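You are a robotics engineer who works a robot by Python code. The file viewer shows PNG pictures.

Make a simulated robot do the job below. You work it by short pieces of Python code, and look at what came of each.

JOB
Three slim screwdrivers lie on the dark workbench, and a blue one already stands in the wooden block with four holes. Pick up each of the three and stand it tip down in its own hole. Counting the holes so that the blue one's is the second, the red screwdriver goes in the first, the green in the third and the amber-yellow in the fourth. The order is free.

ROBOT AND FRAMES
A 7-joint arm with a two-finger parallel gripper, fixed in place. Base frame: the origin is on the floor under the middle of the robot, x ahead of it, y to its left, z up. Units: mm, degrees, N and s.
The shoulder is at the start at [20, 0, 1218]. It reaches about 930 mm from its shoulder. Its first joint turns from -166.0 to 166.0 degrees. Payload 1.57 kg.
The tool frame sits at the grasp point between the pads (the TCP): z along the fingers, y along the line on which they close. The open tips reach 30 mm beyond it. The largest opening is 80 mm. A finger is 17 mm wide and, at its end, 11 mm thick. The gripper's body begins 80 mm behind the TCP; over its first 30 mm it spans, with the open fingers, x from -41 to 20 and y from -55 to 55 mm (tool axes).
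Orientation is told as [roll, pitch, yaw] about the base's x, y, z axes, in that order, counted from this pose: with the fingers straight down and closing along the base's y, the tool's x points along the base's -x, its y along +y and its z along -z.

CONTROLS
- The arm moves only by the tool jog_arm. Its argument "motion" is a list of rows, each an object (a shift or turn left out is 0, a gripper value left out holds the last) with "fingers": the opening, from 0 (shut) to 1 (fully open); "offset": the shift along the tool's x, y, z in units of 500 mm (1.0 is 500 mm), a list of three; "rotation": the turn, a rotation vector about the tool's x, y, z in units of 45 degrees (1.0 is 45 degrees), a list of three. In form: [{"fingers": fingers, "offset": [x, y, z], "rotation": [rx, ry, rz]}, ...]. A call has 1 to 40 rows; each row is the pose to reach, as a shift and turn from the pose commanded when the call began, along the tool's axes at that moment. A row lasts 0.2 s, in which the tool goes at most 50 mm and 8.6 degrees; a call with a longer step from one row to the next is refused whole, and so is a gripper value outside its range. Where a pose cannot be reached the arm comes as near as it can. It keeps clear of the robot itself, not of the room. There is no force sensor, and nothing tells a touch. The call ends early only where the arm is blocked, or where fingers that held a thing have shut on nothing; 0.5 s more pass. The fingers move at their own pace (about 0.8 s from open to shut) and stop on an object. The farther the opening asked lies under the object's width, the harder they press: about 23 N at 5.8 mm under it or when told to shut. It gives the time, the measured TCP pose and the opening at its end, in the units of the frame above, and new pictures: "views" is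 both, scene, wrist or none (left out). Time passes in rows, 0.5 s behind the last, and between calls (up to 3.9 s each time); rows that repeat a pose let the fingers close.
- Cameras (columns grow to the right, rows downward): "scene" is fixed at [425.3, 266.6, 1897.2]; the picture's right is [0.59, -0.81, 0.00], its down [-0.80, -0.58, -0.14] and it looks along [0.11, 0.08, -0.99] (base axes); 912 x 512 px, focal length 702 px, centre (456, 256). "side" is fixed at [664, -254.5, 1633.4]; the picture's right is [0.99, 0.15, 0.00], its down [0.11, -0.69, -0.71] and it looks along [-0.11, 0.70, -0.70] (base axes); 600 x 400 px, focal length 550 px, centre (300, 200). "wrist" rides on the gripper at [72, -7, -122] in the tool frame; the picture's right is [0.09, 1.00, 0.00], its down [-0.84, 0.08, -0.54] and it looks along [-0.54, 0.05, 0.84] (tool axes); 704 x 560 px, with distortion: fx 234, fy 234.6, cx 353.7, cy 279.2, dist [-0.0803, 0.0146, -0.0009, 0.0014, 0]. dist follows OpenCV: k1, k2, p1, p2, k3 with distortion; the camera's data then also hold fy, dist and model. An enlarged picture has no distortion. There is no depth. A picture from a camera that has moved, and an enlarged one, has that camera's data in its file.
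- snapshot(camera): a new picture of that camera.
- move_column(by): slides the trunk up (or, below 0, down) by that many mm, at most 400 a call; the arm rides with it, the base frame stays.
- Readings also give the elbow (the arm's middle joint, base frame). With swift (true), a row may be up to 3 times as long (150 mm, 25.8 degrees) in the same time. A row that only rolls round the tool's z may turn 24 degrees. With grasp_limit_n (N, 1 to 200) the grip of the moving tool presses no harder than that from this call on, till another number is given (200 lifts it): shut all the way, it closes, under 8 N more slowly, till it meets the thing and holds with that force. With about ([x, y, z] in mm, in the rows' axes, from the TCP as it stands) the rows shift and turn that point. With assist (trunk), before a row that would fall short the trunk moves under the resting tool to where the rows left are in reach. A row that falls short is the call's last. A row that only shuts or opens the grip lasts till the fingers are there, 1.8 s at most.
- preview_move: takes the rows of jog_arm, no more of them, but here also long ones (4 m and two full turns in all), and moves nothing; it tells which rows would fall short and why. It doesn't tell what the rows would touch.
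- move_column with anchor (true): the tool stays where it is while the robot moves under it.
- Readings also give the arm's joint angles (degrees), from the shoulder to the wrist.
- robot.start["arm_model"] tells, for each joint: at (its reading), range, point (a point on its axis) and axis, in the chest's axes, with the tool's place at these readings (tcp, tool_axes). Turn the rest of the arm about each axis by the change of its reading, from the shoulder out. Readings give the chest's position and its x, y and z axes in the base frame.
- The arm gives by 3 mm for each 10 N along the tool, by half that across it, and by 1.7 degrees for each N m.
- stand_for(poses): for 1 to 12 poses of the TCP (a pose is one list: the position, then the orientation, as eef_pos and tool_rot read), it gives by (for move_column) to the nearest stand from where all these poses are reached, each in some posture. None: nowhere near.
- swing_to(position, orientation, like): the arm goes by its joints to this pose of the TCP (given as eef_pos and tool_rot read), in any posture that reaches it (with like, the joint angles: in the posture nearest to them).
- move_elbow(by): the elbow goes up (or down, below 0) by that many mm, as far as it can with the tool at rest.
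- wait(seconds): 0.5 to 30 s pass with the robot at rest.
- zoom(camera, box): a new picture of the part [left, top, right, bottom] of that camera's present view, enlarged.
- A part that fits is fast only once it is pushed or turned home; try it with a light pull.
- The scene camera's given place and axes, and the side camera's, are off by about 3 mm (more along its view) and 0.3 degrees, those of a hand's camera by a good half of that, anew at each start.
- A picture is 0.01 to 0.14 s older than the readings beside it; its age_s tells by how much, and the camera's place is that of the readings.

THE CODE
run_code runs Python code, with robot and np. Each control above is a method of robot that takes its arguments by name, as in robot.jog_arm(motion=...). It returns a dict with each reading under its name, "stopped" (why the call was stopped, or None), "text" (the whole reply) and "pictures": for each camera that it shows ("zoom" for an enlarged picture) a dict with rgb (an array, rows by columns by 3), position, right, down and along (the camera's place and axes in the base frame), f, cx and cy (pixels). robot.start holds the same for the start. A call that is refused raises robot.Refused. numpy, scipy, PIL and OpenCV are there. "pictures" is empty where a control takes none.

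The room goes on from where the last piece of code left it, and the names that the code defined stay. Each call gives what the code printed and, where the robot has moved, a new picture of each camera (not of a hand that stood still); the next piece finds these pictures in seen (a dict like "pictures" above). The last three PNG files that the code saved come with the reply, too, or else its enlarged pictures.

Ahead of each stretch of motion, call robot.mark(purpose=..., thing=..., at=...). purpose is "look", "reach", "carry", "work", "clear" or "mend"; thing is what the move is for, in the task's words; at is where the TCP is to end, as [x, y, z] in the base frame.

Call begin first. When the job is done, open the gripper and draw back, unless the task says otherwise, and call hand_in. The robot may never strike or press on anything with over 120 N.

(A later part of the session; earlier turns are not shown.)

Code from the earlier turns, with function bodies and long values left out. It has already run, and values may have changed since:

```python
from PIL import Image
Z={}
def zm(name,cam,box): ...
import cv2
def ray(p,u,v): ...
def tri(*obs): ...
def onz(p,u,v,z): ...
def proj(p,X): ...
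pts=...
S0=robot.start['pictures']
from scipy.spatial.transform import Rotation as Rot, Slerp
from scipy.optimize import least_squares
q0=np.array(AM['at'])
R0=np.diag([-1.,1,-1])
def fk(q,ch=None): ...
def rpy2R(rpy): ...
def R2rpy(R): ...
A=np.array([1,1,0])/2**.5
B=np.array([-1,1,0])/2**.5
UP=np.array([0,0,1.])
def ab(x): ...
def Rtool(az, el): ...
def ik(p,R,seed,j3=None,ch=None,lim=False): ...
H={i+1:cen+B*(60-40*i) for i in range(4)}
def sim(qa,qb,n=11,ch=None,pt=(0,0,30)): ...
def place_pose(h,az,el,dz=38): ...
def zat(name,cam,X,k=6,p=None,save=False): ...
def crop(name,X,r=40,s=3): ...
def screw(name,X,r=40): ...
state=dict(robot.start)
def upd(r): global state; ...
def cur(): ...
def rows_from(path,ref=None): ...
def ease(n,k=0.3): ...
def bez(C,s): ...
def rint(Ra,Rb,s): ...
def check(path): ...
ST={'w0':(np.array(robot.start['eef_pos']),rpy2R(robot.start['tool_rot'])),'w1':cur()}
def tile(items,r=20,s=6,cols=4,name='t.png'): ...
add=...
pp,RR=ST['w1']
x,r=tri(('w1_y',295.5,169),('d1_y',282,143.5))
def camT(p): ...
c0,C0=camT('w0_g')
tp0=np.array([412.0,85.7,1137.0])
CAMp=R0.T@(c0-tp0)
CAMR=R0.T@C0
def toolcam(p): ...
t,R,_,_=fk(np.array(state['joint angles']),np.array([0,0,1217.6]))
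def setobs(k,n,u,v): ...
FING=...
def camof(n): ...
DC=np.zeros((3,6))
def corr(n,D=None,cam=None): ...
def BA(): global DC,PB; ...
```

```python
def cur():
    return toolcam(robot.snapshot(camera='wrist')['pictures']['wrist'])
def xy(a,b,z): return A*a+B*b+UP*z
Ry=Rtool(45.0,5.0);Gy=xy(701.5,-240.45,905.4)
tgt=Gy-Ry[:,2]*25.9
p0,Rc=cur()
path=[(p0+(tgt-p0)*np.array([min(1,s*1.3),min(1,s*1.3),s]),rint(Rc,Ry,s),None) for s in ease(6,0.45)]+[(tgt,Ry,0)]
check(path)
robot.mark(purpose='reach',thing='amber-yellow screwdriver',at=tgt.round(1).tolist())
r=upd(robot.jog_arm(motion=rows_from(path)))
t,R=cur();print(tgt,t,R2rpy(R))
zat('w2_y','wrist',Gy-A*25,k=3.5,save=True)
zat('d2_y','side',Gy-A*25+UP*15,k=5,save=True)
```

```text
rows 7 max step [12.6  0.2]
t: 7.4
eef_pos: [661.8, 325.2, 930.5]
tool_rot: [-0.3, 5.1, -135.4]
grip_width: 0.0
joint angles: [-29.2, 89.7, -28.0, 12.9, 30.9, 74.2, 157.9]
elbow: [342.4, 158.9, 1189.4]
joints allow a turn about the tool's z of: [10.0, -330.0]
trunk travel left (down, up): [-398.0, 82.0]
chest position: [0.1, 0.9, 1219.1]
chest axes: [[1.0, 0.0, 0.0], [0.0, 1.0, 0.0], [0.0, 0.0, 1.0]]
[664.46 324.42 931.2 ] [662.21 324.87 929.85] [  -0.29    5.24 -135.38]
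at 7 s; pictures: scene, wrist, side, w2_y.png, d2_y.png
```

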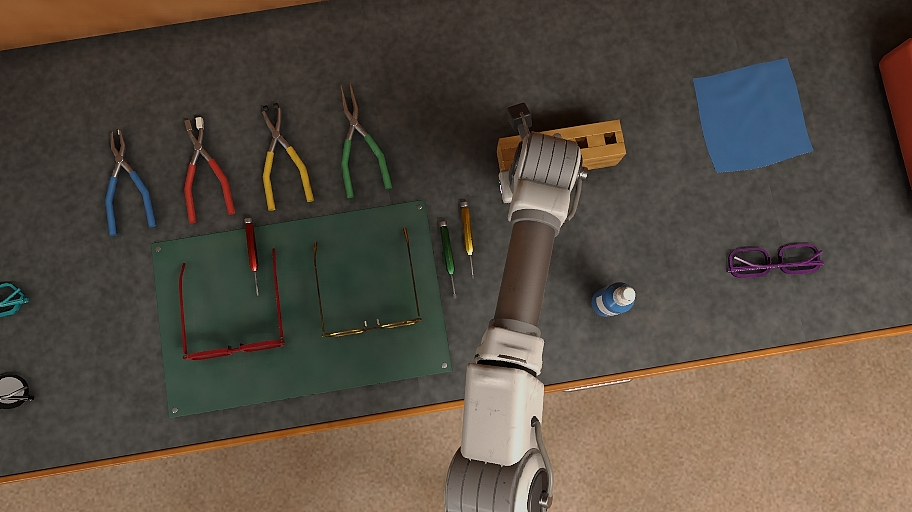

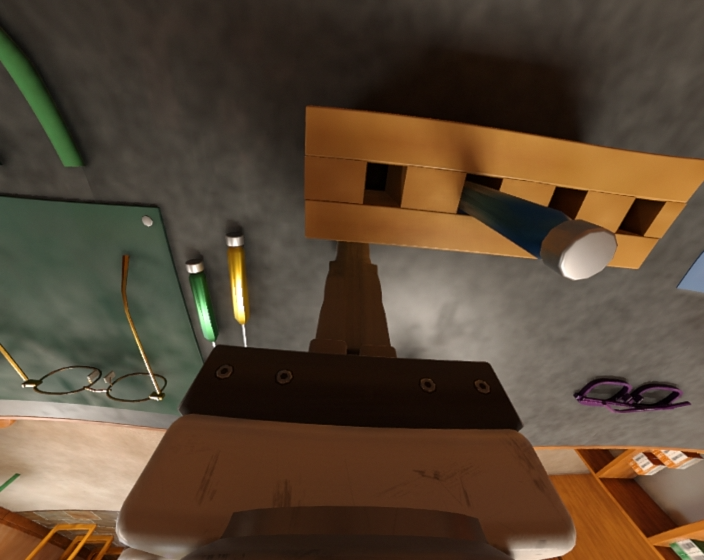

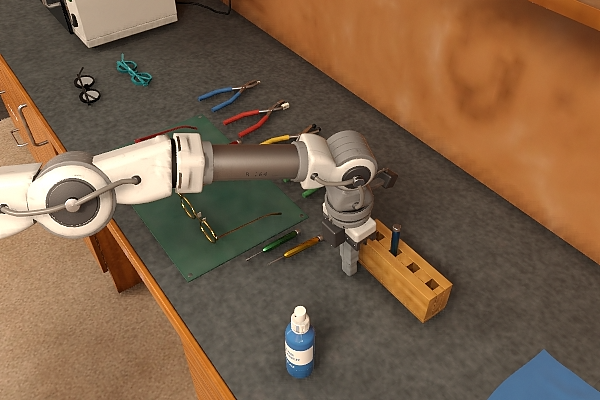

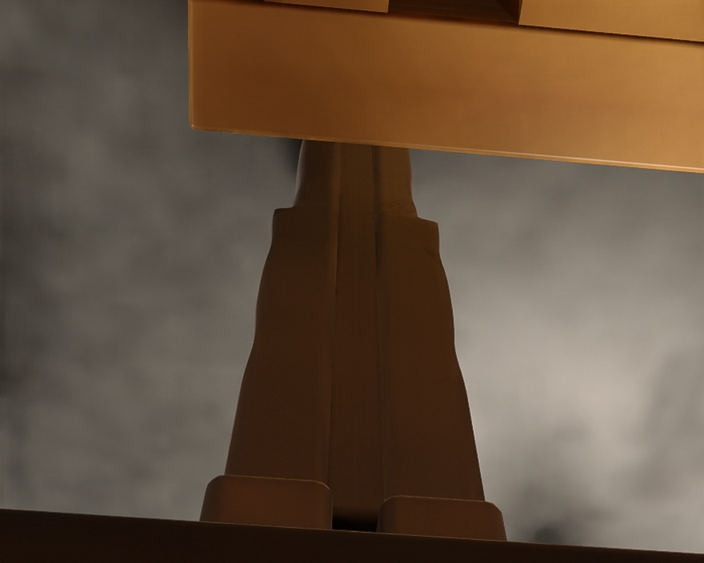

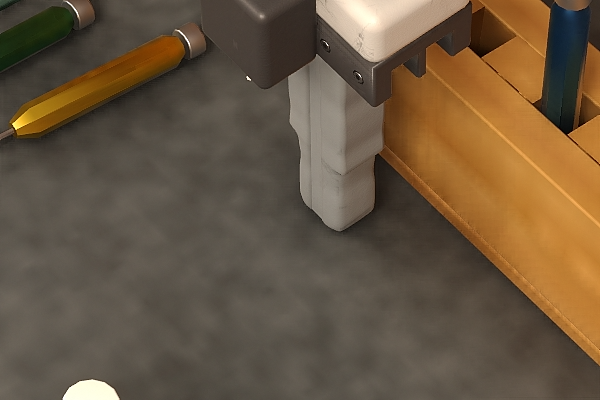

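```python
t,R,pp,_=fk(np.array(state['joint angles']),np.array([0,0,1217.6]));print('fk',t,R2rpy(R),np.linalg.norm(pp[5]-pp[1]))
for j4 in (2,13,20,25,30,35,40,45): q=q0.copy();q[3]=j4;pp=fk(q)[2];print(j4,np.linalg.norm(pp[5]-pp[1]))
Xm=onz(corr(S0['scene'],cam=0),458,248,905.4);print(ab(Xm))
zat('s3_yg','scene',Xm,k=4.6,save=True)
zat('d3_yg','side',Xm,k=6,save=True)
zat('w3_yg','wrist',Xm,k=3.5,save=True)
print(rows_from(path,(p0,Rc)))
```

```text
fk [661.69 325.13 929.38] [  -0.34    5.23 -135.38] 703.2007689589692
2 701.0250013676052
13 703.1872624546277
20 701.1936393612104
25 698.1686392104123
30 693.8157398446642
35 688.143248201246
40 681.1619902888668
45 672.8852912095161
[ 641.32 -136.05  905.4 ]
[{'offset': [0.0006011690629778071, -0.00015259134316297982, 0.005009619495323927], 'rotation': [0.0001775598439302234, -0.000435020532037462, 0.0006888776120205933]}, {'offset': [0.0024046762519112285, -0.0006103653726519193, 0.020038477981295707], 'rotation': [0.000710239375720891, -0.0017400821281498417, 0.0027555104480826015]}, {'offset': [0.005410521566800084, -0.0013733220884669815, 0.04508657545791555], 'rotation': [0.0015980385953720017, -0.003915184788337164, 0.006199898508185688]}, {'offset': [0.00825311040493289, -0.002115366831018125, 0.07011945116854032], 'rotation': [0.002485837815023109, -0.006090287448524471, 0.009644286568288831]}, {'offset': [0.006873116297120137, -0.0021653573818617797, 0.0848514852176125], 'rotation': [0.003018517346813781, -0.007395349044636869, 0.011710919404350708]}, {'offset': [0.006413118261182553, -0.002182020898809665, 0.0897621632339699], 'rotation': [0.003196077190744007, -0.007830369576674307, 0.012399797016371318]}, {'offset': [0.006413118261182553, -0.002182020898809665, 0.0897621632339699], 'rotation': [0.0031960771907440016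, -0.007830369576674321, 0.012399797016371332], 'fingers': 0.0}]
at 7 s; pictures: s3_yg.png, d3_yg.png, w3_yg.png
```

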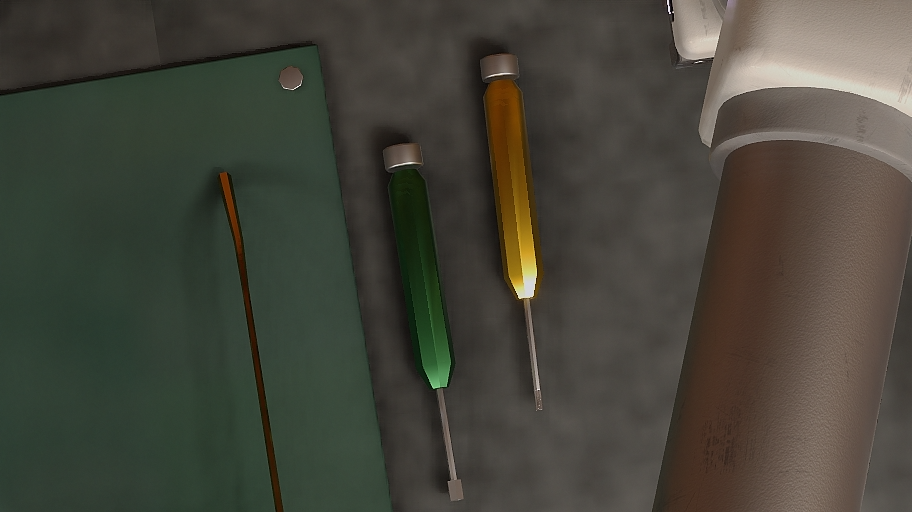

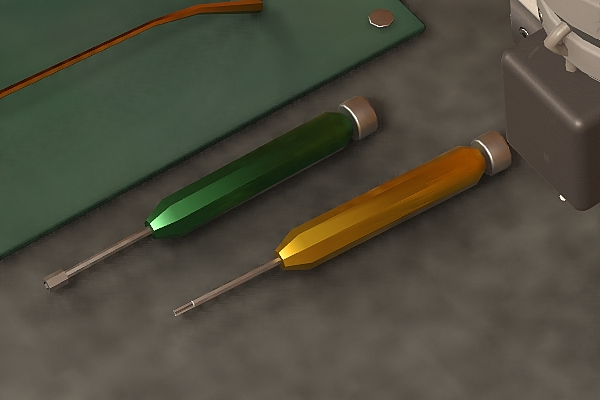

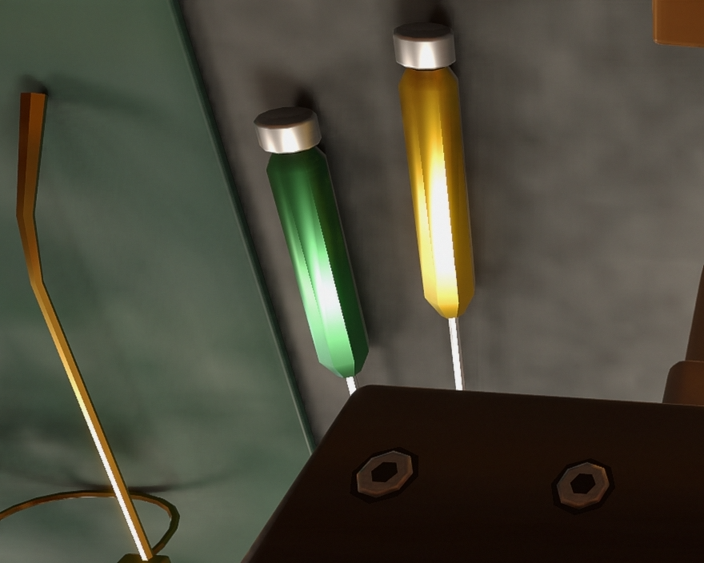

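```python
def T(*obs):
    x,r=tri(*[(corr(n),u,v) for n,u,v in obs]);print('   ',ab(x),np.round([np.linalg.norm(e) for e in r],2));return x
ycap=T(('s3_yg',500,67),('d3_yg',492,153),('w3_yg',424.5,46))
yneck=T(('s3_yg',526.5,297),('d3_yg',280,261),('w3_yg',453,314))
ytip=T(('s3_yg',539.5,410),('d3_yg',175,314))
gcap=T(('s3_yg',403,157),('d3_yg',359,118),('w3_yg',288,130))
gneck=T(('s3_yg',439.5,388),('d3_yg',150,230),('w3_yg',349.5,373))
gtip=T(('s3_yg',457,500),('d3_yg',46,285))
for c,t in ((ycap,ytip),(gcap,gtip)): print(np.degrees(np.arctan2(*(c-t)[1::-1])))
qn=np.array(state['joint angles']);CH=np.array([0,0,1217.8])
for nm,c,t in (('y',ycap,ytip),('g',gcap,gtip),('r',PB['r cap'],PB['r tip'])):
    d=(c-t);d[2]=0;d/=np.linalg.norm(d);az=np.degrees(np.arctan2(d[1],d[0]))
    for el in (-8,-5,-2,0,2,5,8,10):
        R=Rtool(az,el);q,e=ik(c-d*20-R[:,2]*25.9,R,[-33,80,-20,40,20,70,158],-25);print(nm,el,q.round(0),round(e,2))
```

```text
[ 702.61 -155.72  905.17] [0.16 0.15 0.14]
    [ 629.08 -151.94  905.05] [0.27 0.24 0.13]
    [ 594.   -150.09  904.88] [0.14 0.14]
    [ 679.43 -121.14  904.85] [0.07 0.07 0.11]
    [ 605.62 -120.54  904.96] [0.1  0.11 0.03]
    [ 570.45 -120.28  905.51] [0.02 0.02]
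42.02954403732622
44.54744763850245
y -8 [-36.  90. -25.  11.  24.  86. 169.] 13.76
y -5 [-36.  90. -25.  11.  24.  84. 169.] 3.37
y -2 [-39.  82. -25.  29.  26.  73. 165.] 0.0
y 0 [-41.  79. -25.  37.  27.  68. 163.] 0.0
y 2 [-42.  76. -25.  42.  28.  63. 161.] 0.0
y 5 [-43.  74. -25.  49.  30.  57. 158.] 0.0
y 8 [-44.  71. -25.  55.  32.  51. 155.] 0.0
y 10 [-44.  70. -25.  59.  34.  48. 153.] 0.0
g -8 [-43.  81. -25.  32.  24.  77. 165.] 0.0
g -5 [-44.  77. -25.  42.  25.  70. 162.] 0.0
g -2 [-46.  74. -25.  49.  27.  64. 160.] 0.0
g 0 [-46.  72. -25.  53.  28.  60. 159.] 0.0
g 2 [-47.  70. -25.  57.  29.  56. 157.] 0.0
g 5 [-48.  68. -25.  62.  31.  51. 155.] 0.0
g 8 [-48.  66. -25.  67.  34.  46. 152.] 0.0
g 10 [-49.  65. -25.  69.  36.  43. 149.] 0.0
r -8 [-60.  90. -25.  11.  27.  84. 191.] 38.81
r -5 [-61.  90. -25.  11.  26.  82. 191.] 28.58
r -2 [-61.  90. -25.  11.  26.  80. 191.] 18.37
r 0 [-61.  90. -25.  11.  25.  79. 191.] 11.58
r 2 [-61.  90. -25.  11.  25.  77. 192.] 4.81
r 5 [-65.  83. -25.  27.  25.  68. 188.] 0.0
r 8 [-67.  78. -25.  38.  26.  59. 186.] 0.0
r 10 [-68.  76. -25.  43.  26.  55. 185.] 0.0
at 7 s; pictures: none, as the robot has not moved
```

```python
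def grasp(c,t,el,off=18,depth=25.6):
    d=(c-t);d[2]=0;d/=np.linalg.norm(d);az=np.degrees(np.arctan2(d[1],d[0]));R=Rtool(az,el)
    return c-d*off-R[:,2]*depth,R
tgt,Ry=grasp(ycap,ytip,1.0);print(tgt,ab(tgt))
pre=tgt+UP*60
qb,e=ik(pre,Ry,[-40,75,-25,42,27,66,160],-22);print(qb,e)
for s in np.linspace(0,1,11):
    t,R,_,_=fk(qn+(qb-qn)*s);print(round(s,1),ab(t+R[:,2]*30),ab(t+R@[85,-7,-110]))
print(ik(tgt,Ry,qb,-22))
```

```text
[593.23 374.36 930.77] [ 684.19 -154.77  930.77]
[-40.29  71.94 -22.    40.27  22.5   69.57 163.28] 3.206794004258317e-06
0.0 [ 700.52 -237.83  899.71] [ 772.45 -232.13 1046.91]
0.1 [ 701.32 -232.12  906.49] [ 774.18 -226.8  1053.25]
0.2 [ 701.62 -225.76  913.14] [ 775.43 -220.83 1059.43]
0.3 [ 701.41 -218.77  919.64] [ 776.21 -214.23 1065.44]
0.4 [ 700.67 -211.19  925.99] [ 776.51 -207.02 1071.27]
0.5 [ 699.4  -203.03  932.19] [ 776.31 -199.22 1076.92]
0.6 [ 697.59 -194.33  938.23] [ 775.6  -190.85 1082.37]
0.7 [ 695.23 -185.12  944.1 ] [ 774.38 -181.92 1087.63]
0.8 [ 692.3  -175.44  949.82] [ 772.63 -172.47 1092.69]
0.9 [ 688.8  -165.31  955.37] [ 770.34 -162.51 1097.56]
1.0 [ 684.71 -154.79  960.77] [ 767.51 -152.08 1102.23]
(array([-40.  ,  77.88, -22.  ,  38.38,  23.85,  65.57, 163.15]), np.float64(2.093333556608692e-06))
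at 7 s; pictures: none, as the robot has not moved
```

```python
robot.mark(purpose='mend',thing='amber-yellow screwdriver',at=tgt.round(1).tolist())
r=upd(robot.swing_to(position=pre.tolist(),orientation=R2rpy(Ry).tolist(),like=qb.tolist()))
t,R=cur();print(pre,R2rpy(Ry),t,R2rpy(R))
zat('w4_y','wrist',(ycap+yneck)/2,k=3.5,save=True)
zat('d4_y','side',ycap-A*25+UP*30,k=5,save=True)
print(proj(corr('w4_y'),[ycap,yneck,ytip,gcap,gneck]))
```

```text
t: 8.9
eef_pos: [593.3, 374.5, 991.2]
tool_rot: [0.0, 1.1, -138.1]
grip_width: 0.0
joint angles: [-40.5, 71.9, -22.5, 40.6, 23.1, 69.4, 163.2]
elbow: [295.2, 218.7, 1299.1]
trunk travel left (down, up): [-399.0, 81.0]
chest position: [-0.4, -0.0, 1218.1]
chest axes: [[1.0, 0.0001, -0.0002], [-0.0001, 1.0, 0.0], [0.0002, 0.0, 1.0]]
[593.23 374.36 990.77] [   0.      1.   -137.97] [593.77 375.73 989.89] [   0.      1.06 -138.23]
[[365.55 156.41]
 [343.86 397.47]
 [335.59 487.37]
 [236.65 236.96]
 [245.11 456.28]]
at 9 s; pictures: scene, wrist, side, w4_y.png, d4_y.png
```

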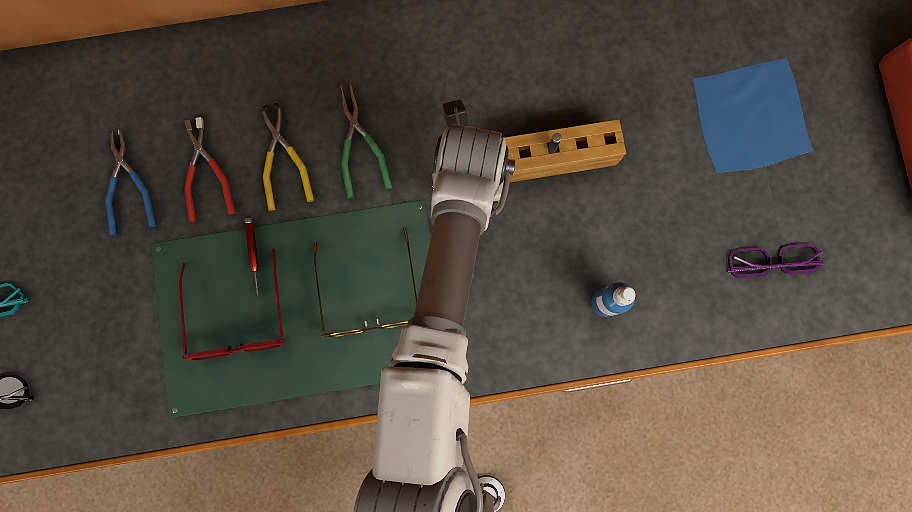

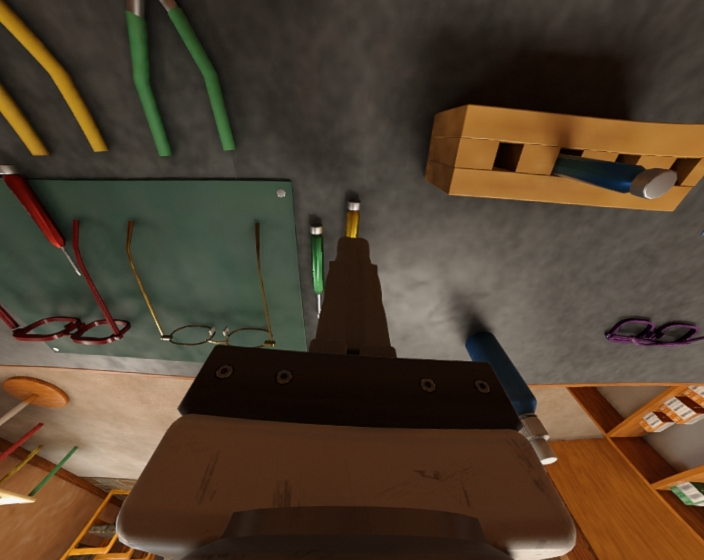

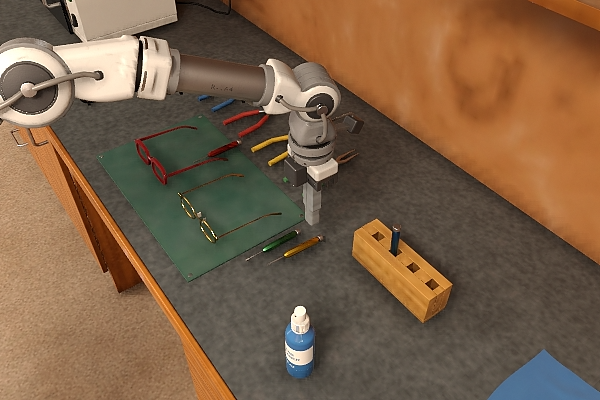

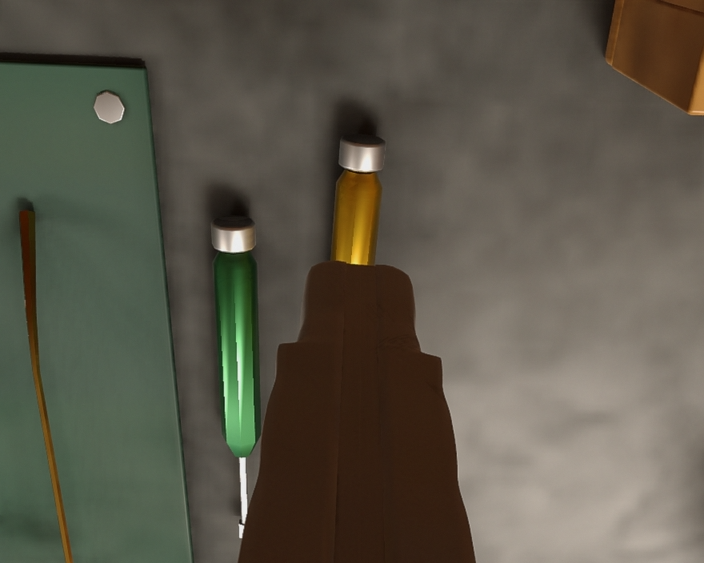

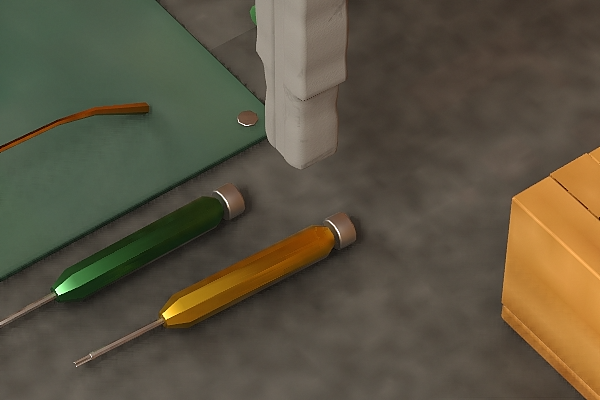

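```python
CMD=(pre.copy(),Ry.copy())
def go(path,**k):
    global CMD
    r=upd(robot.jog_arm(motion=rows_from(path,CMD),**k));CMD=(path[-1][0].copy(),path[-1][1].copy())
    t,R=cur();print('cmd',CMD[0],R2rpy(CMD[1]),'cam',t,R2rpy(R),'stopped',r['stopped']);return r
tgt=tgt+UP*0.3
path=[(pre+(tgt-pre)*s,Ry,23) for s in ease(8,0.4)]
r=go(path)
zat('w5_y','wrist',(ycap+yneck)/2,k=3.5,save=True)
zat('d5_y','side',ycap-A*25+UP*15,k=6,save=True)
print(proj(corr('w5_y'),[ycap,yneck,ytip,gcap,gneck]))
```

```text
t: 10.9
eef_pos: [592.3, 373.5, 930.8]
tool_rot: [0.0, 1.1, -138.2]
grip_width: 23.2
joint angles: [-39.9, 77.6, -21.7, 39.0, 23.7, 65.2, 163.2]
elbow: [302.4, 218.9, 1264.1]
joints allow a turn about the tool's z of: [10.0, -360.0]
trunk travel left (down, up): [-399.0, 81.0]
chest position: [-0.4, 0.1, 1218.1]
chest axes: [[1.0, 0.0, -0.0001], [0.0, 1.0, -0.0001], [0.0001, 0.0001, 1.0]]
cmd [593.23 374.36 931.07] [   0.      1.   -137.97] cam [593.53 374.37 930.67] [   0.03    1.   -138.21] stopped None
[[366.78 120.67]
 [339.49 412.99]
 [329.77 514.65]
 [197.3  221.46]
 [215.7  479.92]]
at 11 s; pictures: scene, wrist, side, w5_y.png, d5_y.png
```

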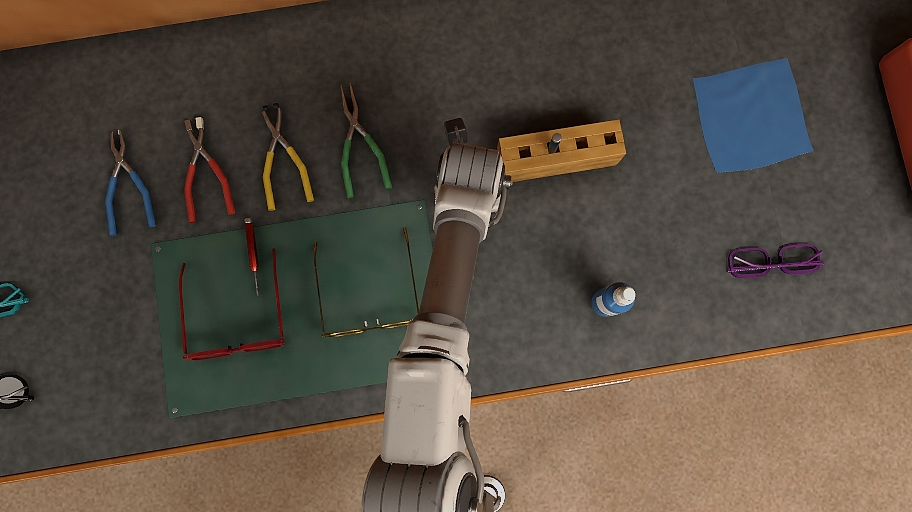

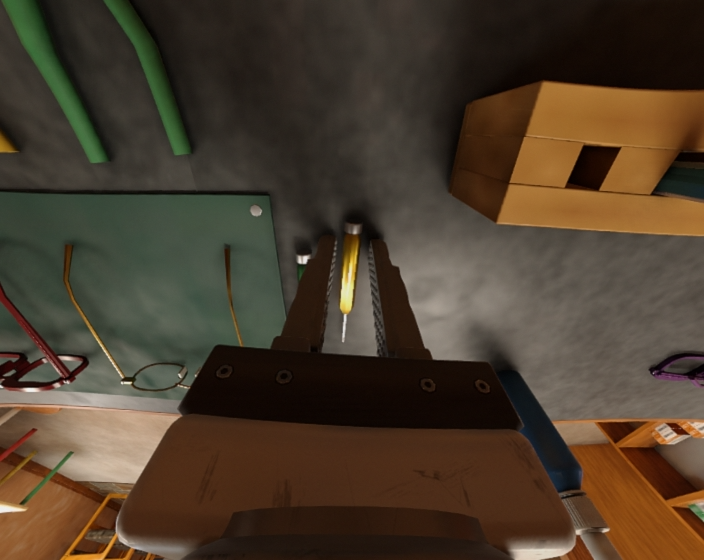

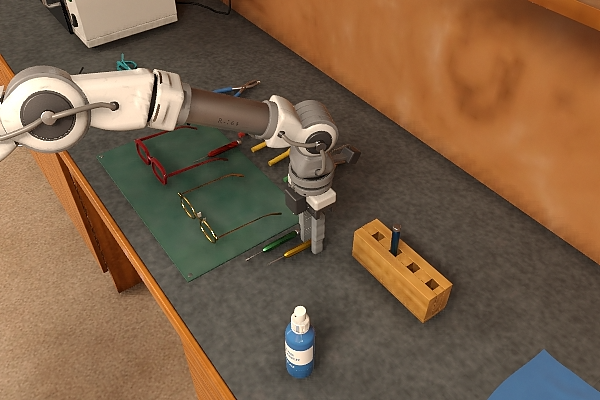

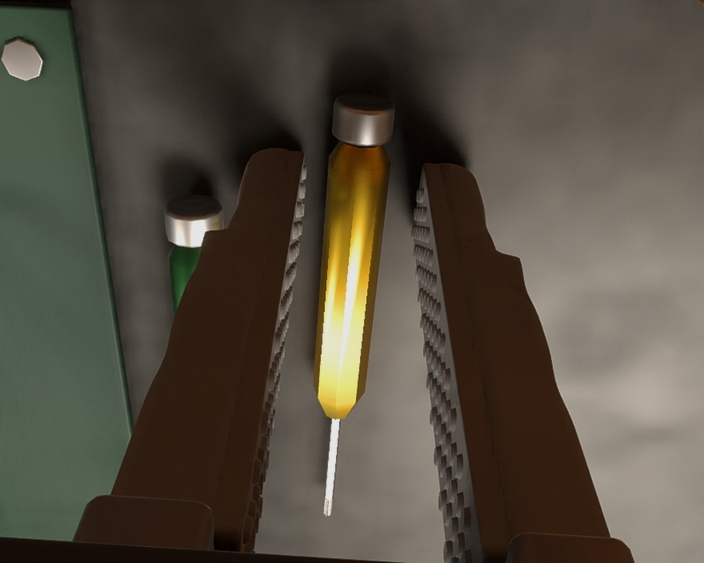

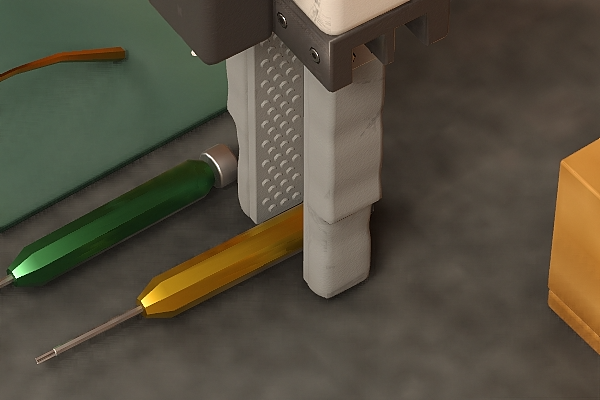

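```python
r=go([(tgt,Ry,0)],grasp_limit_n=16)
zat('w6_y','wrist',(ycap+yneck)/2,k=3.5,save=True)
zat('d6_y','side',ycap-A*25+UP*15,k=6,save=True)
```

```text
t: 11.7
eef_pos: [593.6, 373.2, 931.6]
tool_rot: [0.0, 1.1, -138.2]
grip_width: 11.2
joint angles: [-39.9, 77.6, -21.7, 39.0, 23.7, 65.3, 163.2]
elbow: [302.4, 218.9, 1264.1]
joints allow a turn about the tool's z of: [10.0, -360.0]
trunk travel left (down, up): [-399.0, 81.0]
chest position: [-0.5, -0.0, 1218.1]
chest axes: [[1.0, 0.0, 0.0], [0.0, 1.0, 0.0], [0.0, 0.0, 1.0]]
cmd [593.23 374.36 931.07] [   0.      1.   -137.97] cam [593.67 373.64 931.63] [   0.03    1.04 -138.23] stopped None
at 12 s; pictures: scene, wrist, side, w6_y.png, d6_y.png
```

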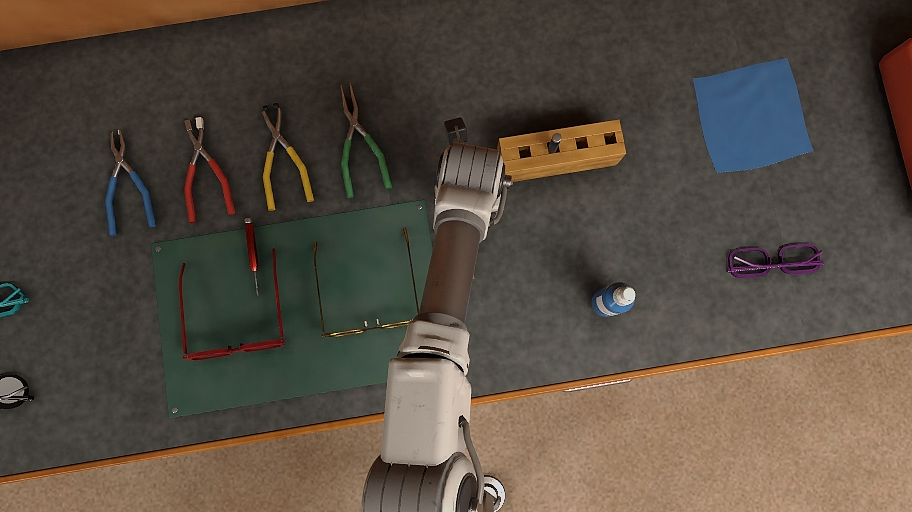

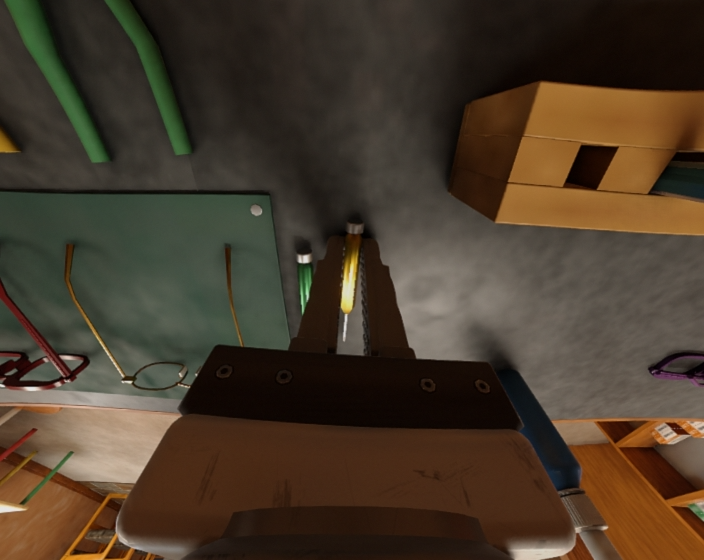

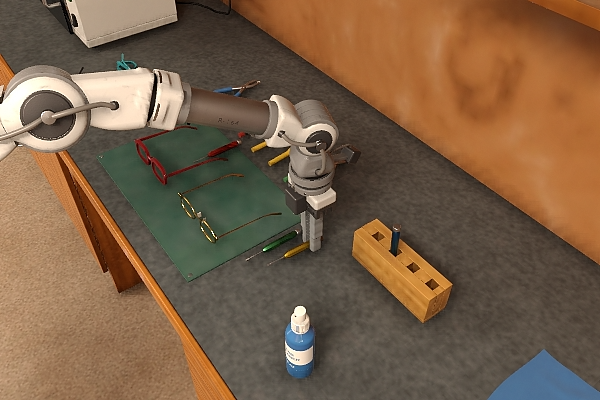

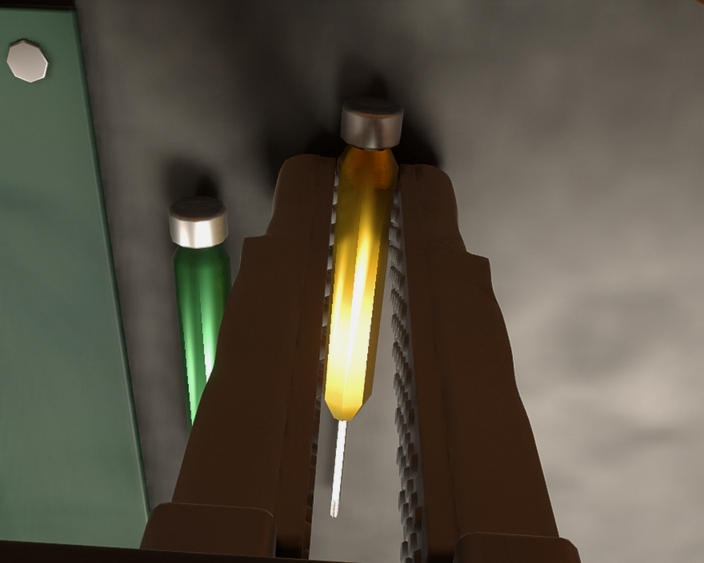

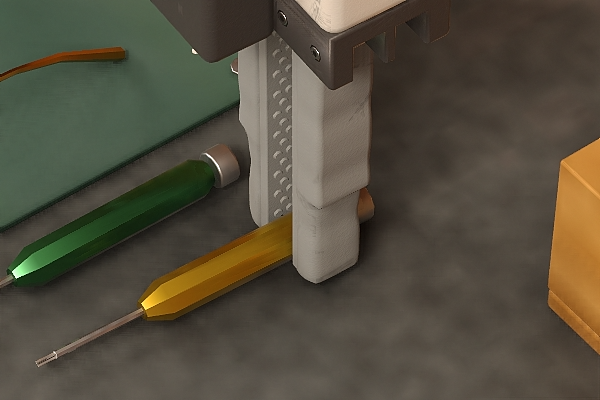

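```python
ZT=899.5;ZB=960.8
H={1:xy(750.15,-247.6,ZB),2:xy(750.1,-287.6,ZB),3:xy(750.05,-327.5,ZB),4:xy(750.0,-367.6,ZB)}
BOT=tri((corr(S0['scene'],cam=0),627,294),(corr('d_bottle'),301,67))[0];print(BOT,ab(BOT))
def dcyl(X,c,r,top):
    dr=np.linalg.norm(X[:,:2]-c[:2],axis=1)-r;dz=X[:,2]-top
    return np.hypot(np.maximum(dr,0),np.maximum(dz,0))+np.minimum(np.maximum(dr,dz),0)
def dbox(X,lo,hi):
    Y=ab(X);d=np.maximum(np.array(lo)-Y,Y-np.array(hi));return np.linalg.norm(np.maximum(d,0),axis=1)+np.minimum(d.max(1),0)
def dseg(X,a,b,r):
    t=np.clip((X-a)@(b-a)/((b-a)@(b-a)),0,1);return np.linalg.norm(X-a-t[:,None]*(b-a),axis=1)-r
OB={'table':lambda X:np.where(X@A>420,X[:,2]-ZT,999),'block':lambda X:dbox(X,[725.5,-385.5,890],[775,-215.7,ZB]),
'bottle':lambda X:np.minimum(dcyl(X,BOT,22,1005),dcyl(X,BOT,13,BOT[2])),'blue':lambda X:dseg(X,H[2],PB['blue cap'],7.5),'green':lambda X:dseg(X,gcap,gtip,6.5)}
def boxp(x,y,z,n=(3,3,6)): return np.array([[a,b,c] for a in np.linspace(*x,n[0]) for b in np.linspace(*y,n[1]) for c in np.linspace(*z,n[2])])
def clear(q,g,held=None):
    t,R,pp,ax=fk(q);parts={}
    f=np.vstack([boxp((-8.5,8.5),(g/2,g/2+12),(8,30)),boxp((-10,10),(g/2,g/2+15),(-70,8),(3,3,14))]);f=np.vstack([f,f*[1,-1,1]])
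    parts['fing']=(t+f@R.T,0)
    parts['body']=(t+np.vstack([boxp((-20,20),(-45,45),(-135,-78),(3,9,6)),boxp((-41,-20),(-18,18),(-120,-80)),boxp((60,100),(-25,10),(-150,-108))])@R.T,0)
    parts['flange']=(t+np.array([[0,0,z] for z in (-160,-180,-200)])@R.T,43)
    parts['wrist']=(np.array([pp[5]+ax[5]*s for s in (-18,0,18)]),48)
    parts['fore']=(np.array([pp[5]-ax[4]*s for s in range(40,340,30)]),48)
    if held is not None:parts['sd']=(t+np.linspace(held[0],held[1],12)@R.T,np.array([6]*8+[1.5]*4))
    out={}
    for o,fn in OB.items():
        out[o]=min((float((fn(X)-r).min()),k) for k,(X,r) in parts.items())
    return out
def simc(qa,qb,g,held=None,n=11):
    for s in np.linspace(0,1,n):
        q=qa+(qb-qa)*s;t,R,_,_=fk(q)
        print(round(s,2),'tcp',ab(t).round(0),'tip',ab(t+R@(held[1] if held is not None else [0,0,30])).round(0),' '.join(f'{o}:{d:.0f}({k})' for o,(d,k) in clear(q,g,held).items()))
held=np.array([Ry.T@(ycap-tgt),Ry.T@(ytip-tgt)]);print(held)
def place(h,az,el,tipz,held):
    R=Rtool(az,el);return H[h]+UP*(tipz-ZB)-R@held[1],R
for az in (5,10):
  for j3 in (0,10,20):
    p,R=place(4,az,91,908,held);q,e=ik(p,R,[-26,79,0,68,25,-64,167],j3);print(az,q.round(0),' '.join(f'{o}:{d:.0f}({k})' for o,(d,k) in clear(q,24).items()))
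pB,RB=place(4,7,91,ZB+25,held);qB,e=ik(pB,RB,[-26,79,0,68,25,-64,167],10);print(qB)
pA=xy(690,-270,1100);RA=Rtool(32,25);qA,e=ik(pA,RA,state['joint angles'],-20);print(qA,e)
simc(qA,qB,12,held)
```

```text
[ 607.37  143.3  1038.78] [ 530.8  -328.15 1038.78]
[[ 17.99   0.    26.21]
 [-90.76   0.    24.61]]
5 [-26.  78.   0.  68.  24. -60. 167.] table:43(wrist) block:27(fing) bottle:40(wrist) blue:27(fing) green:63(wrist)
5 [-20.  79.  10.  68.  19. -62. 161.] table:41(wrist) block:27(fing) bottle:40(wrist) blue:27(fing) green:65(wrist)
5 [-14.  80.  20.  68.  13. -64. 154.] table:39(wrist) block:27(fing) bottle:41(wrist) blue:27(fing) green:67(wrist)
10 [-23.  77.  -0.  70.  16. -60. 172.] table:44(wrist) block:27(fing) bottle:20(wrist) blue:32(fing) green:74(wrist)
10 [-17.  78.  10.  70.  11. -61. 165.] table:42(wrist) block:27(fing) bottle:20(wrist) blue:32(fing) green:76(wrist)
10 [-12.  79.  20.  70.   5. -62. 158.] table:40(wrist) block:27(fing) bottle:21(wrist) blue:32(fing) green:78(wrist)
[-18.5   67.64  10.    76.64  17.58 -58.74 160.81]
[-33.1   53.38 -20.    62.33  28.33  43.61 155.49] 2.5143077902852768e-05
0.0 tcp [ 690. -270. 1100.] tip [ 620. -254. 1039.] table:138(sd) block:110(sd) bottle:99(sd) blue:59(sd) green:181(sd)
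0.1 tcp [ 707. -286. 1084.] tip [ 644. -271. 1016.] table:115(sd) block:83(sd) bottle:104(sd) blue:38(sd) green:179(sd)
0.2 tcp [ 722. -300. 1072.] tip [ 667. -287.  997.] table:96(sd) block:60(sd) bottle:118(sd) blue:17(fing) green:182(sd)
0.3 tcp [ 734. -312. 1062.] tip [ 687. -302.  982.] table:81(sd) block:40(sd) bottle:119(body) blue:17(fing) green:189(sd)
0.4 tcp [ 744. -323. 1056.] tip [ 705. -316.  971.] table:70(sd) block:21(sd) bottle:111(body) blue:24(fing) green:199(sd)
0.5 tcp [ 750. -332. 1053.] tip [ 721. -328.  964.] table:63(sd) block:4(sd) bottle:100(wrist) blue:30(fing) green:211(sd)
0.6 tcp [ 753. -340. 1053.] tip [ 734. -339.  961.] table:60(sd) block:-1(sd) bottle:81(wrist) blue:35(fing) green:208(body)
0.7 tcp [ 753. -345. 1056.] tip [ 743. -348.  962.] table:61(sd) block:-0(sd) bottle:64(wrist) blue:38(fing) green:195(wrist)
0.8 tcp [ 749. -349. 1061.] tip [ 749. -356.  967.] table:66(sd) block:4(sd) bottle:53(wrist) blue:43(fing) green:174(wrist)
0.9 tcp [ 741. -351. 1067.] tip [ 752. -363.  975.] table:74(sd) block:12(sd) bottle:46(wrist) blue:48(fing) green:154(wrist)
1.0 tcp [ 729. -351. 1076.] tip [ 750. -368.  986.] table:85(sd) block:23(sd) bottle:45(wrist) blue:56(fing) green:136(wrist)
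at 12 s; pictures: none, as the robot has not moved
```

```python
import itertools
def minclear(qa,qb,g,held,n=15):
    best=(1e9,);L=0;prev=None
    for s in np.linspace(0,1,n):
        q=qa+(qb-qa)*s;t=fk(q)[0]
        if prev is not None:L+=np.linalg.norm(t-prev)
        prev=t
        for o,(d,k) in clear(q,g,held).items():best=min(best,(round(d,1),o,k,round(float(s),2)))
    return best,L
pB,RB=place(4,5,91,ZB+40,held);qB,e=ik(pB,RB,[-26,79,0,68,25,-64,167],8);print(qB)
res=[]
for a,b,z,el in itertools.product((650,690),(-220,-260),(1100,1130,1160),(25,35)):
    pA=xy(a,b,z);RA=Rtool(30,el);qA,e=ik(pA,RA,state['joint angles'],-18)
    m,L=minclear(qA,qB,12,held);res.append((round(L+np.linalg.norm(pA-tgt)),a,b,z,el,m,qA.round(0)))
for x in sorted(res,key=lambda x:x[0]):
    if x[5][0]>18:print(x)
```

```text
[-20.58  65.87   8.    76.85  22.05 -58.03 159.85]
(341, 650, -260, 1100, 35, (20.2, 'block', 'sd', 0.71), array([-34.,  43., -18.,  86.,  43.,  22., 138.]))
(353, 650, -220, 1100, 35, (22.3, 'block', 'sd', 0.71), array([-39.,  41., -18.,  90.,  41.,  19., 144.]))
(358, 690, -260, 1130, 35, (25.0, 'blue', 'sd', 0.36), array([-35.,  46., -18.,  75.,  33.,  29., 152.]))
(368, 650, -260, 1130, 35, (30.6, 'block', 'sd', 0.71), array([-34.,  40., -18.,  85.,  37.,  25., 144.]))
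(387, 650, -220, 1130, 35, (20.7, 'blue', 'sd', 0.5), array([-39.,  38., -18.,  89.,  34.,  22., 150.]))
(392, 650, -260, 1130, 25, (23.5, 'blue', 'sd', 0.5), array([-34.,  44., -18.,  75.,  24.,  40., 158.]))
(400, 690, -260, 1160, 35, (26.6, 'blue', 'sd', 0.43), array([-34.,  44., -18.,  73.,  29.,  32., 155.]))
(409, 650, -260, 1160, 35, (37.7, 'block', 'sd', 0.93), array([-34.,  38., -18.,  84.,  33.,  28., 149.]))
(430, 650, -220, 1160, 35, (18.8, 'blue', 'sd', 0.57), array([-39.,  36., -18.,  87.,  29.,  26., 155.]))
(432, 650, -260, 1160, 25, (26.2, 'blue', 'sd', 0.5), array([-33.,  42., -18.,  72.,  22.,  44., 159.]))
at 12 s; pictures: none, as the robot has not moved
```

```python
def trace(path,q,g,held,show=True):
    q=np.array(q,float)
    for p,R,gg in path:
        g=g if gg is None else max(gg,12 if held is not None else 0)
        q,e=ik(p,R,q)
        if show:print(ab(p).round(0),q.round(0),round(e,1),' '.join(f'{o}:{d:.0f}({k})' for o,(d,k) in clear(q,g,held).items()))
    return q
def swing(p,R,q):
    global CMD
    r=upd(robot.swing_to(position=p.tolist(),orientation=R2rpy(R).tolist(),like=[float(x) for x in q]));CMD=(p.copy(),R.copy())
    t,Rr=cur();print('cmd',p,R2rpy(R),'cam',t,np.degrees(Rot.from_matrix(Rr@R.T).as_rotvec()));return r
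pA=xy(658,-270,1135);RA=Rtool(30,30)
path=[(bez([tgt,tgt+UP*130,pA],s),rint(Ry,RA,(s-0.12)/0.88),None) for s in ease(11,0.3)]
check(path);qA=trace(path,state['joint angles'],12,held)
m=minclear(qA,qB,12,held);print(m,np.abs(rpy2R(R2rpy(RB))-RB).max())
if m[0][0]>24:
    robot.mark(purpose='carry',thing='amber-yellow screwdriver',at=place(4,5,91,908,held)[0].round(1).tolist())
    r=go(path)
    m=minclear(np.array(state['joint angles']),qB,12,held);print(m)
    zat('w7_y','wrist',pA+RA@[-20,0,25],k=3.5,save=True)
    if m[0][0]>22 and r['grip_width']>9 and not r['stopped']:
        r=swing(pB,RB,qB)
        zat('d8_y','side',H[4]+UP*70,k=3.5,save=True)
        zat('s8_y','scene',H[4]+UP*60,k=6,save=True)
        zat('w8_y','wrist',pB+RB@[-40,0,25],k=3,save=True)
```

```text
rows 11 max step [32.4  4.6]
[ 684. -155.  936.] [-40.  77. -22.  39.  24.  66. 163.] 0.0 table:5(sd) block:51(fing) bottle:162(body) blue:88(body) green:9(fing)
[ 684. -155.  951.] [-40.  76. -22.  39.  23.  67. 163.] 0.0 table:20(sd) block:51(fing) bottle:162(body) blue:88(body) green:16(fing)
[ 683. -158.  975.] [-41.  71. -22.  45.  24.  64. 162.] 0.0 table:42(sd) block:49(fing) bottle:163(sd) blue:93(body) green:38(fing)
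[ 682. -166. 1005.] [-42.  65. -23.  53.  24.  58. 162.] 0.0 table:69(sd) block:48(fing) bottle:159(sd) blue:105(fing) green:66(sd)
[ 679. -177. 1034.] [-42.  60. -23.  60.  25.  53. 160.] 0.0 table:91(sd) block:60(fing) bottle:151(sd) blue:96(fing) green:90(sd)
[ 676. -192. 1060.] [-42.  55. -23.  65.  26.  49. 159.] 0.0 table:111(sd) block:79(sd) bottle:139(sd) blue:85(fing) green:114(sd)
[ 672. -210. 1085.] [-40.  51. -23.  69.  27.  44. 158.] 0.0 table:129(sd) block:103(sd) bottle:126(sd) blue:82(fing) green:138(sd)
[ 666. -233. 1107.] [-39.  47. -22.  73.  29.  40. 155.] 0.0 table:147(sd) block:126(sd) bottle:113(sd) blue:87(sd) green:164(sd)
[ 662. -253. 1123.] [-37.  45. -22.  75.  30.  37. 153.] 0.0 table:158(sd) block:142(sd) bottle:100(sd) blue:95(sd) green:185(sd)
[ 659. -266. 1132.] [-35.  44. -21.  76.  31.  36. 152.] 0.0 table:165(sd) block:150(sd) bottle:91(sd) blue:103(sd) green:198(sd)
[ 658. -270. 1135.] [-35.  44. -21.  77.  32.  35. 151.] 0.0 table:167(sd) block:153(sd) bottle:89(sd) blue:106(sd) green:202(sd)
((28.3, 'block', 'sd', 0.71), np.float64(143.07324314917966)) 1.1102230246251565e-16
t: 14.4
eef_pos: [655.9, 274.3, 1135.9]
tool_rot: [0.2, 29.8, -149.7]
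grip_width: 11.2
joint angles: [-34.7, 43.6, -20.8, 76.4, 31.6, 35.3, 151.1]
elbow: [250.4, 143.6, 1458.4]
joints allow a turn about the tool's z of: [30.0, -360.0]
trunk travel left (down, up): [-399.0, 81.0]
chest position: [-0.5, -0.0, 1218.1]
chest axes: [[1.0, 0.0, 0.0], [0.0, 1.0, 0.0], [0.0, 0.0, 1.0]]
cmd [ 656.2   274.36 1135.  ] [   0.   30. -150.] cam [ 656.26  276.   1135.77] [   0.17   29.9  -149.77] stopped None
((28.3, 'block', 'sd', 0.71), np.float64(144.26436095832864))
t: 17.1
eef_pos: [763.5, 268.9, 1090.8]
tool_rot: [170.2, 88.9, -4.5]
grip_width: 11.2
joint angles: [-19.0, 66.2, 10.5, 76.9, 20.6, -58.7, 158.3]
elbow: [342.3, 113.6, 1333.3]
trunk travel left (down, up): [-399.0, 81.0]
chest position: [-0.5, -0.0, 1218.5]
chest axes: [[1.0, 0.0, 0.0], [0.0, 1.0, 0.0], [0.0, 0.0, 1.0]]
cmd [ 764.17  268.12 1091.11] [180.  89.   5.] cam [ 764.    268.98 1089.92] [-0.1  -0.09  0.23]
at 17 s; pictures: scene, wrist, side, d8_y.png, s8_y.png, w8_y.png
```

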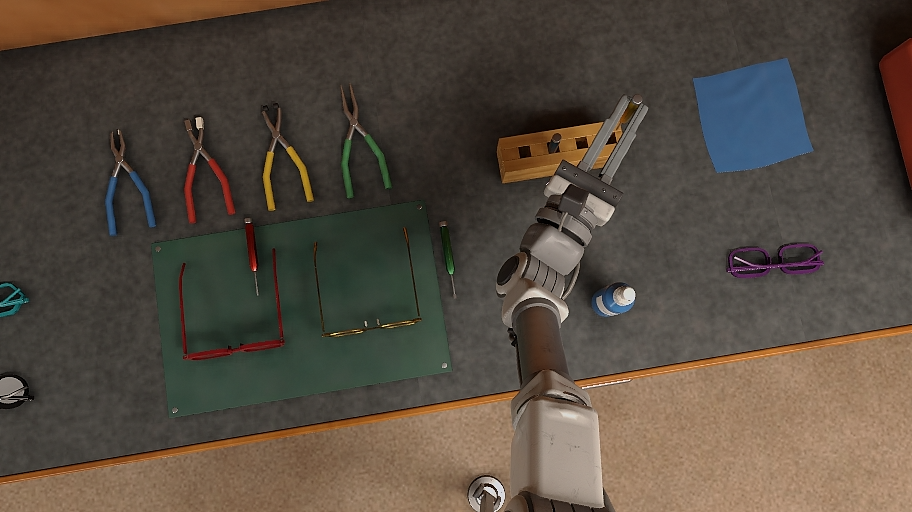

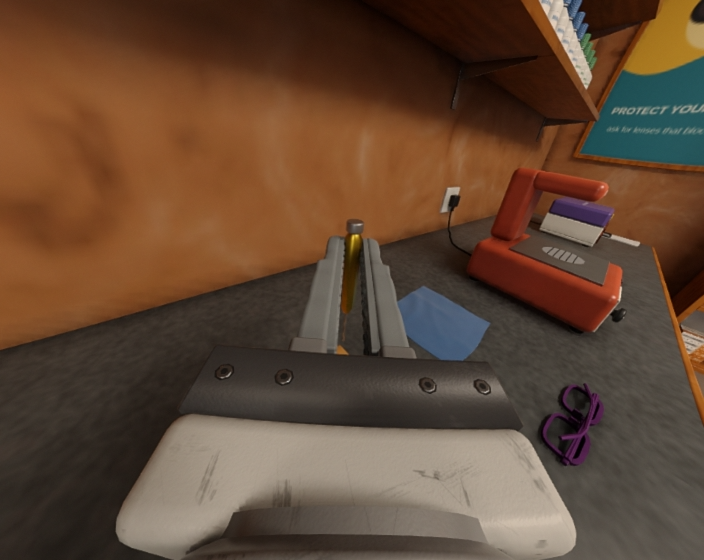

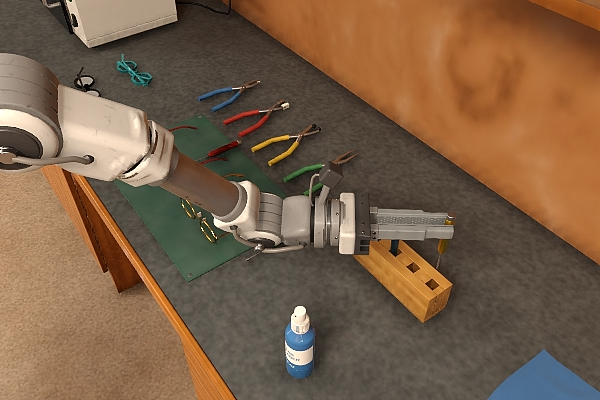

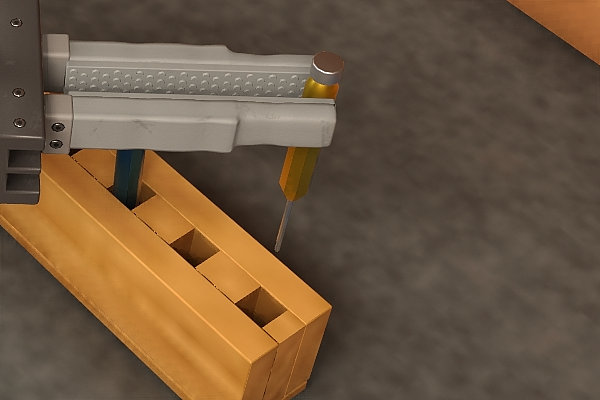

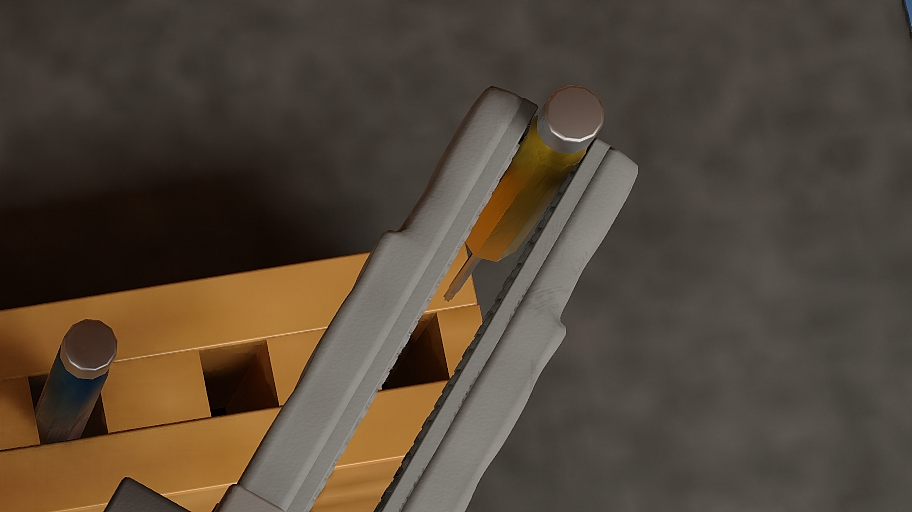

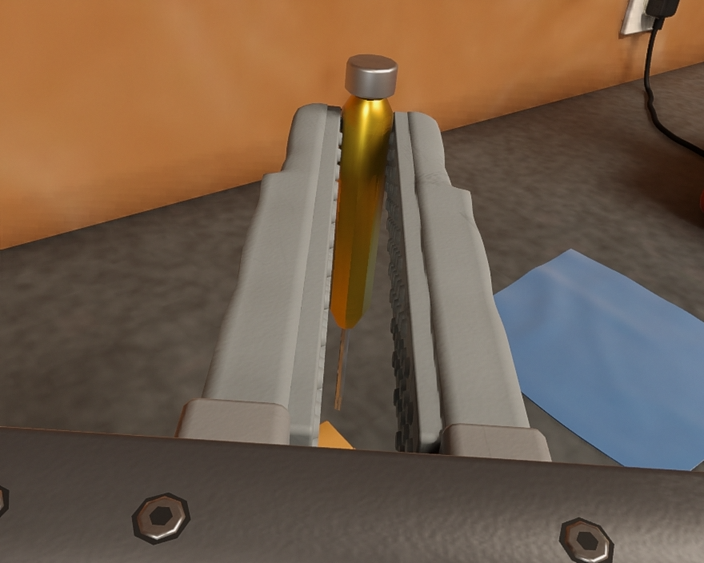

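```python
tip=T(('s8_y',448,298),('d8_y',277.5,251))
top=T(('s8_y',574,113),('d8_y',329,63))
T(('s8_y',448,298),('d8_y',277.5,251),('w8_y',337.5,410));T(('s8_y',574,113),('d8_y',329,63),('w8_y',372,62))
print('blue');T(('s8_y',91,345),('d_block',275,81))
print('hole',ab(H[4]))
print(RB.T@(tip-pB),RB.T@(top-pB))
def holec(h): return np.array([H[h]+A*8*i+B*8*j for i,j in ((1,1),(1,-1),(-1,-1),(-1,1))])
print(proj(corr('d8_y'),holec(4)),proj(corr('s8_y'),holec(4)))
tile([('s8_y',448,298),('d8_y',277.5,251),('s8_y',574,113),('d8_y',329,63)]+[('d8_y',*x) for x in proj(corr('d8_y'),holec(4))],r=40,s=3)
zm('d8_wr','side',[200,170,360,290]);zm('s8_wr','scene',[470,200,660,360])
```

```text
[ 749.7  -367.77  999.57] [0.01 0.01]
    [ 749.97 -367.18 1111.25] [0.08 0.08]
    [ 750.24 -367.49  999.19] [0.58 0.21 0.75]
    [ 750.18 -366.97 1111.42] [0.28 0.37 0.59]
blue
    [ 746.31 -283.84 1019.09] [0. 0.]
hole [ 750.  -367.6  960.8]
[-91.99   0.32  24.46] [19.68 -0.3  26.24]
[[261.21 286.04]
 [288.61 310.17]
 [262.4  328.37]
 [235.07 303.83]] [[368.41 323.28]
 [436.39 312.34]
 [449.95 378.37]
 [381.81 389.36]]
d8_wr (400, 600, 3) {'position': array([ 664. , -254.5, 1633.4]), 'right': array([0.99, 0.15, 0.  ]), 'down': array([ 0.11, -0.69, -0.71]), 'along': array([-0.11,  0.7 , -0.7 ]), 'f': 1831.7, 'cx': 366.7, 'cy': 100.0, 'age_s': 0.072}
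s8_wr (512, 912, 3) {'position': array([ 425.3,  266.6, 1897.2]), 'right': array([ 0.59, -0.81,  0.  ]), 'down': array([-0.8 , -0.58, -0.14]), 'along': array([ 0.11,  0.08, -0.99]), 'f': 2244.8, 'cx': 107.2, 'cy': 179.2, 'age_s': 0.056}
at 17 s; pictures: t.png, d8_wr.png, s8_wr.png
```

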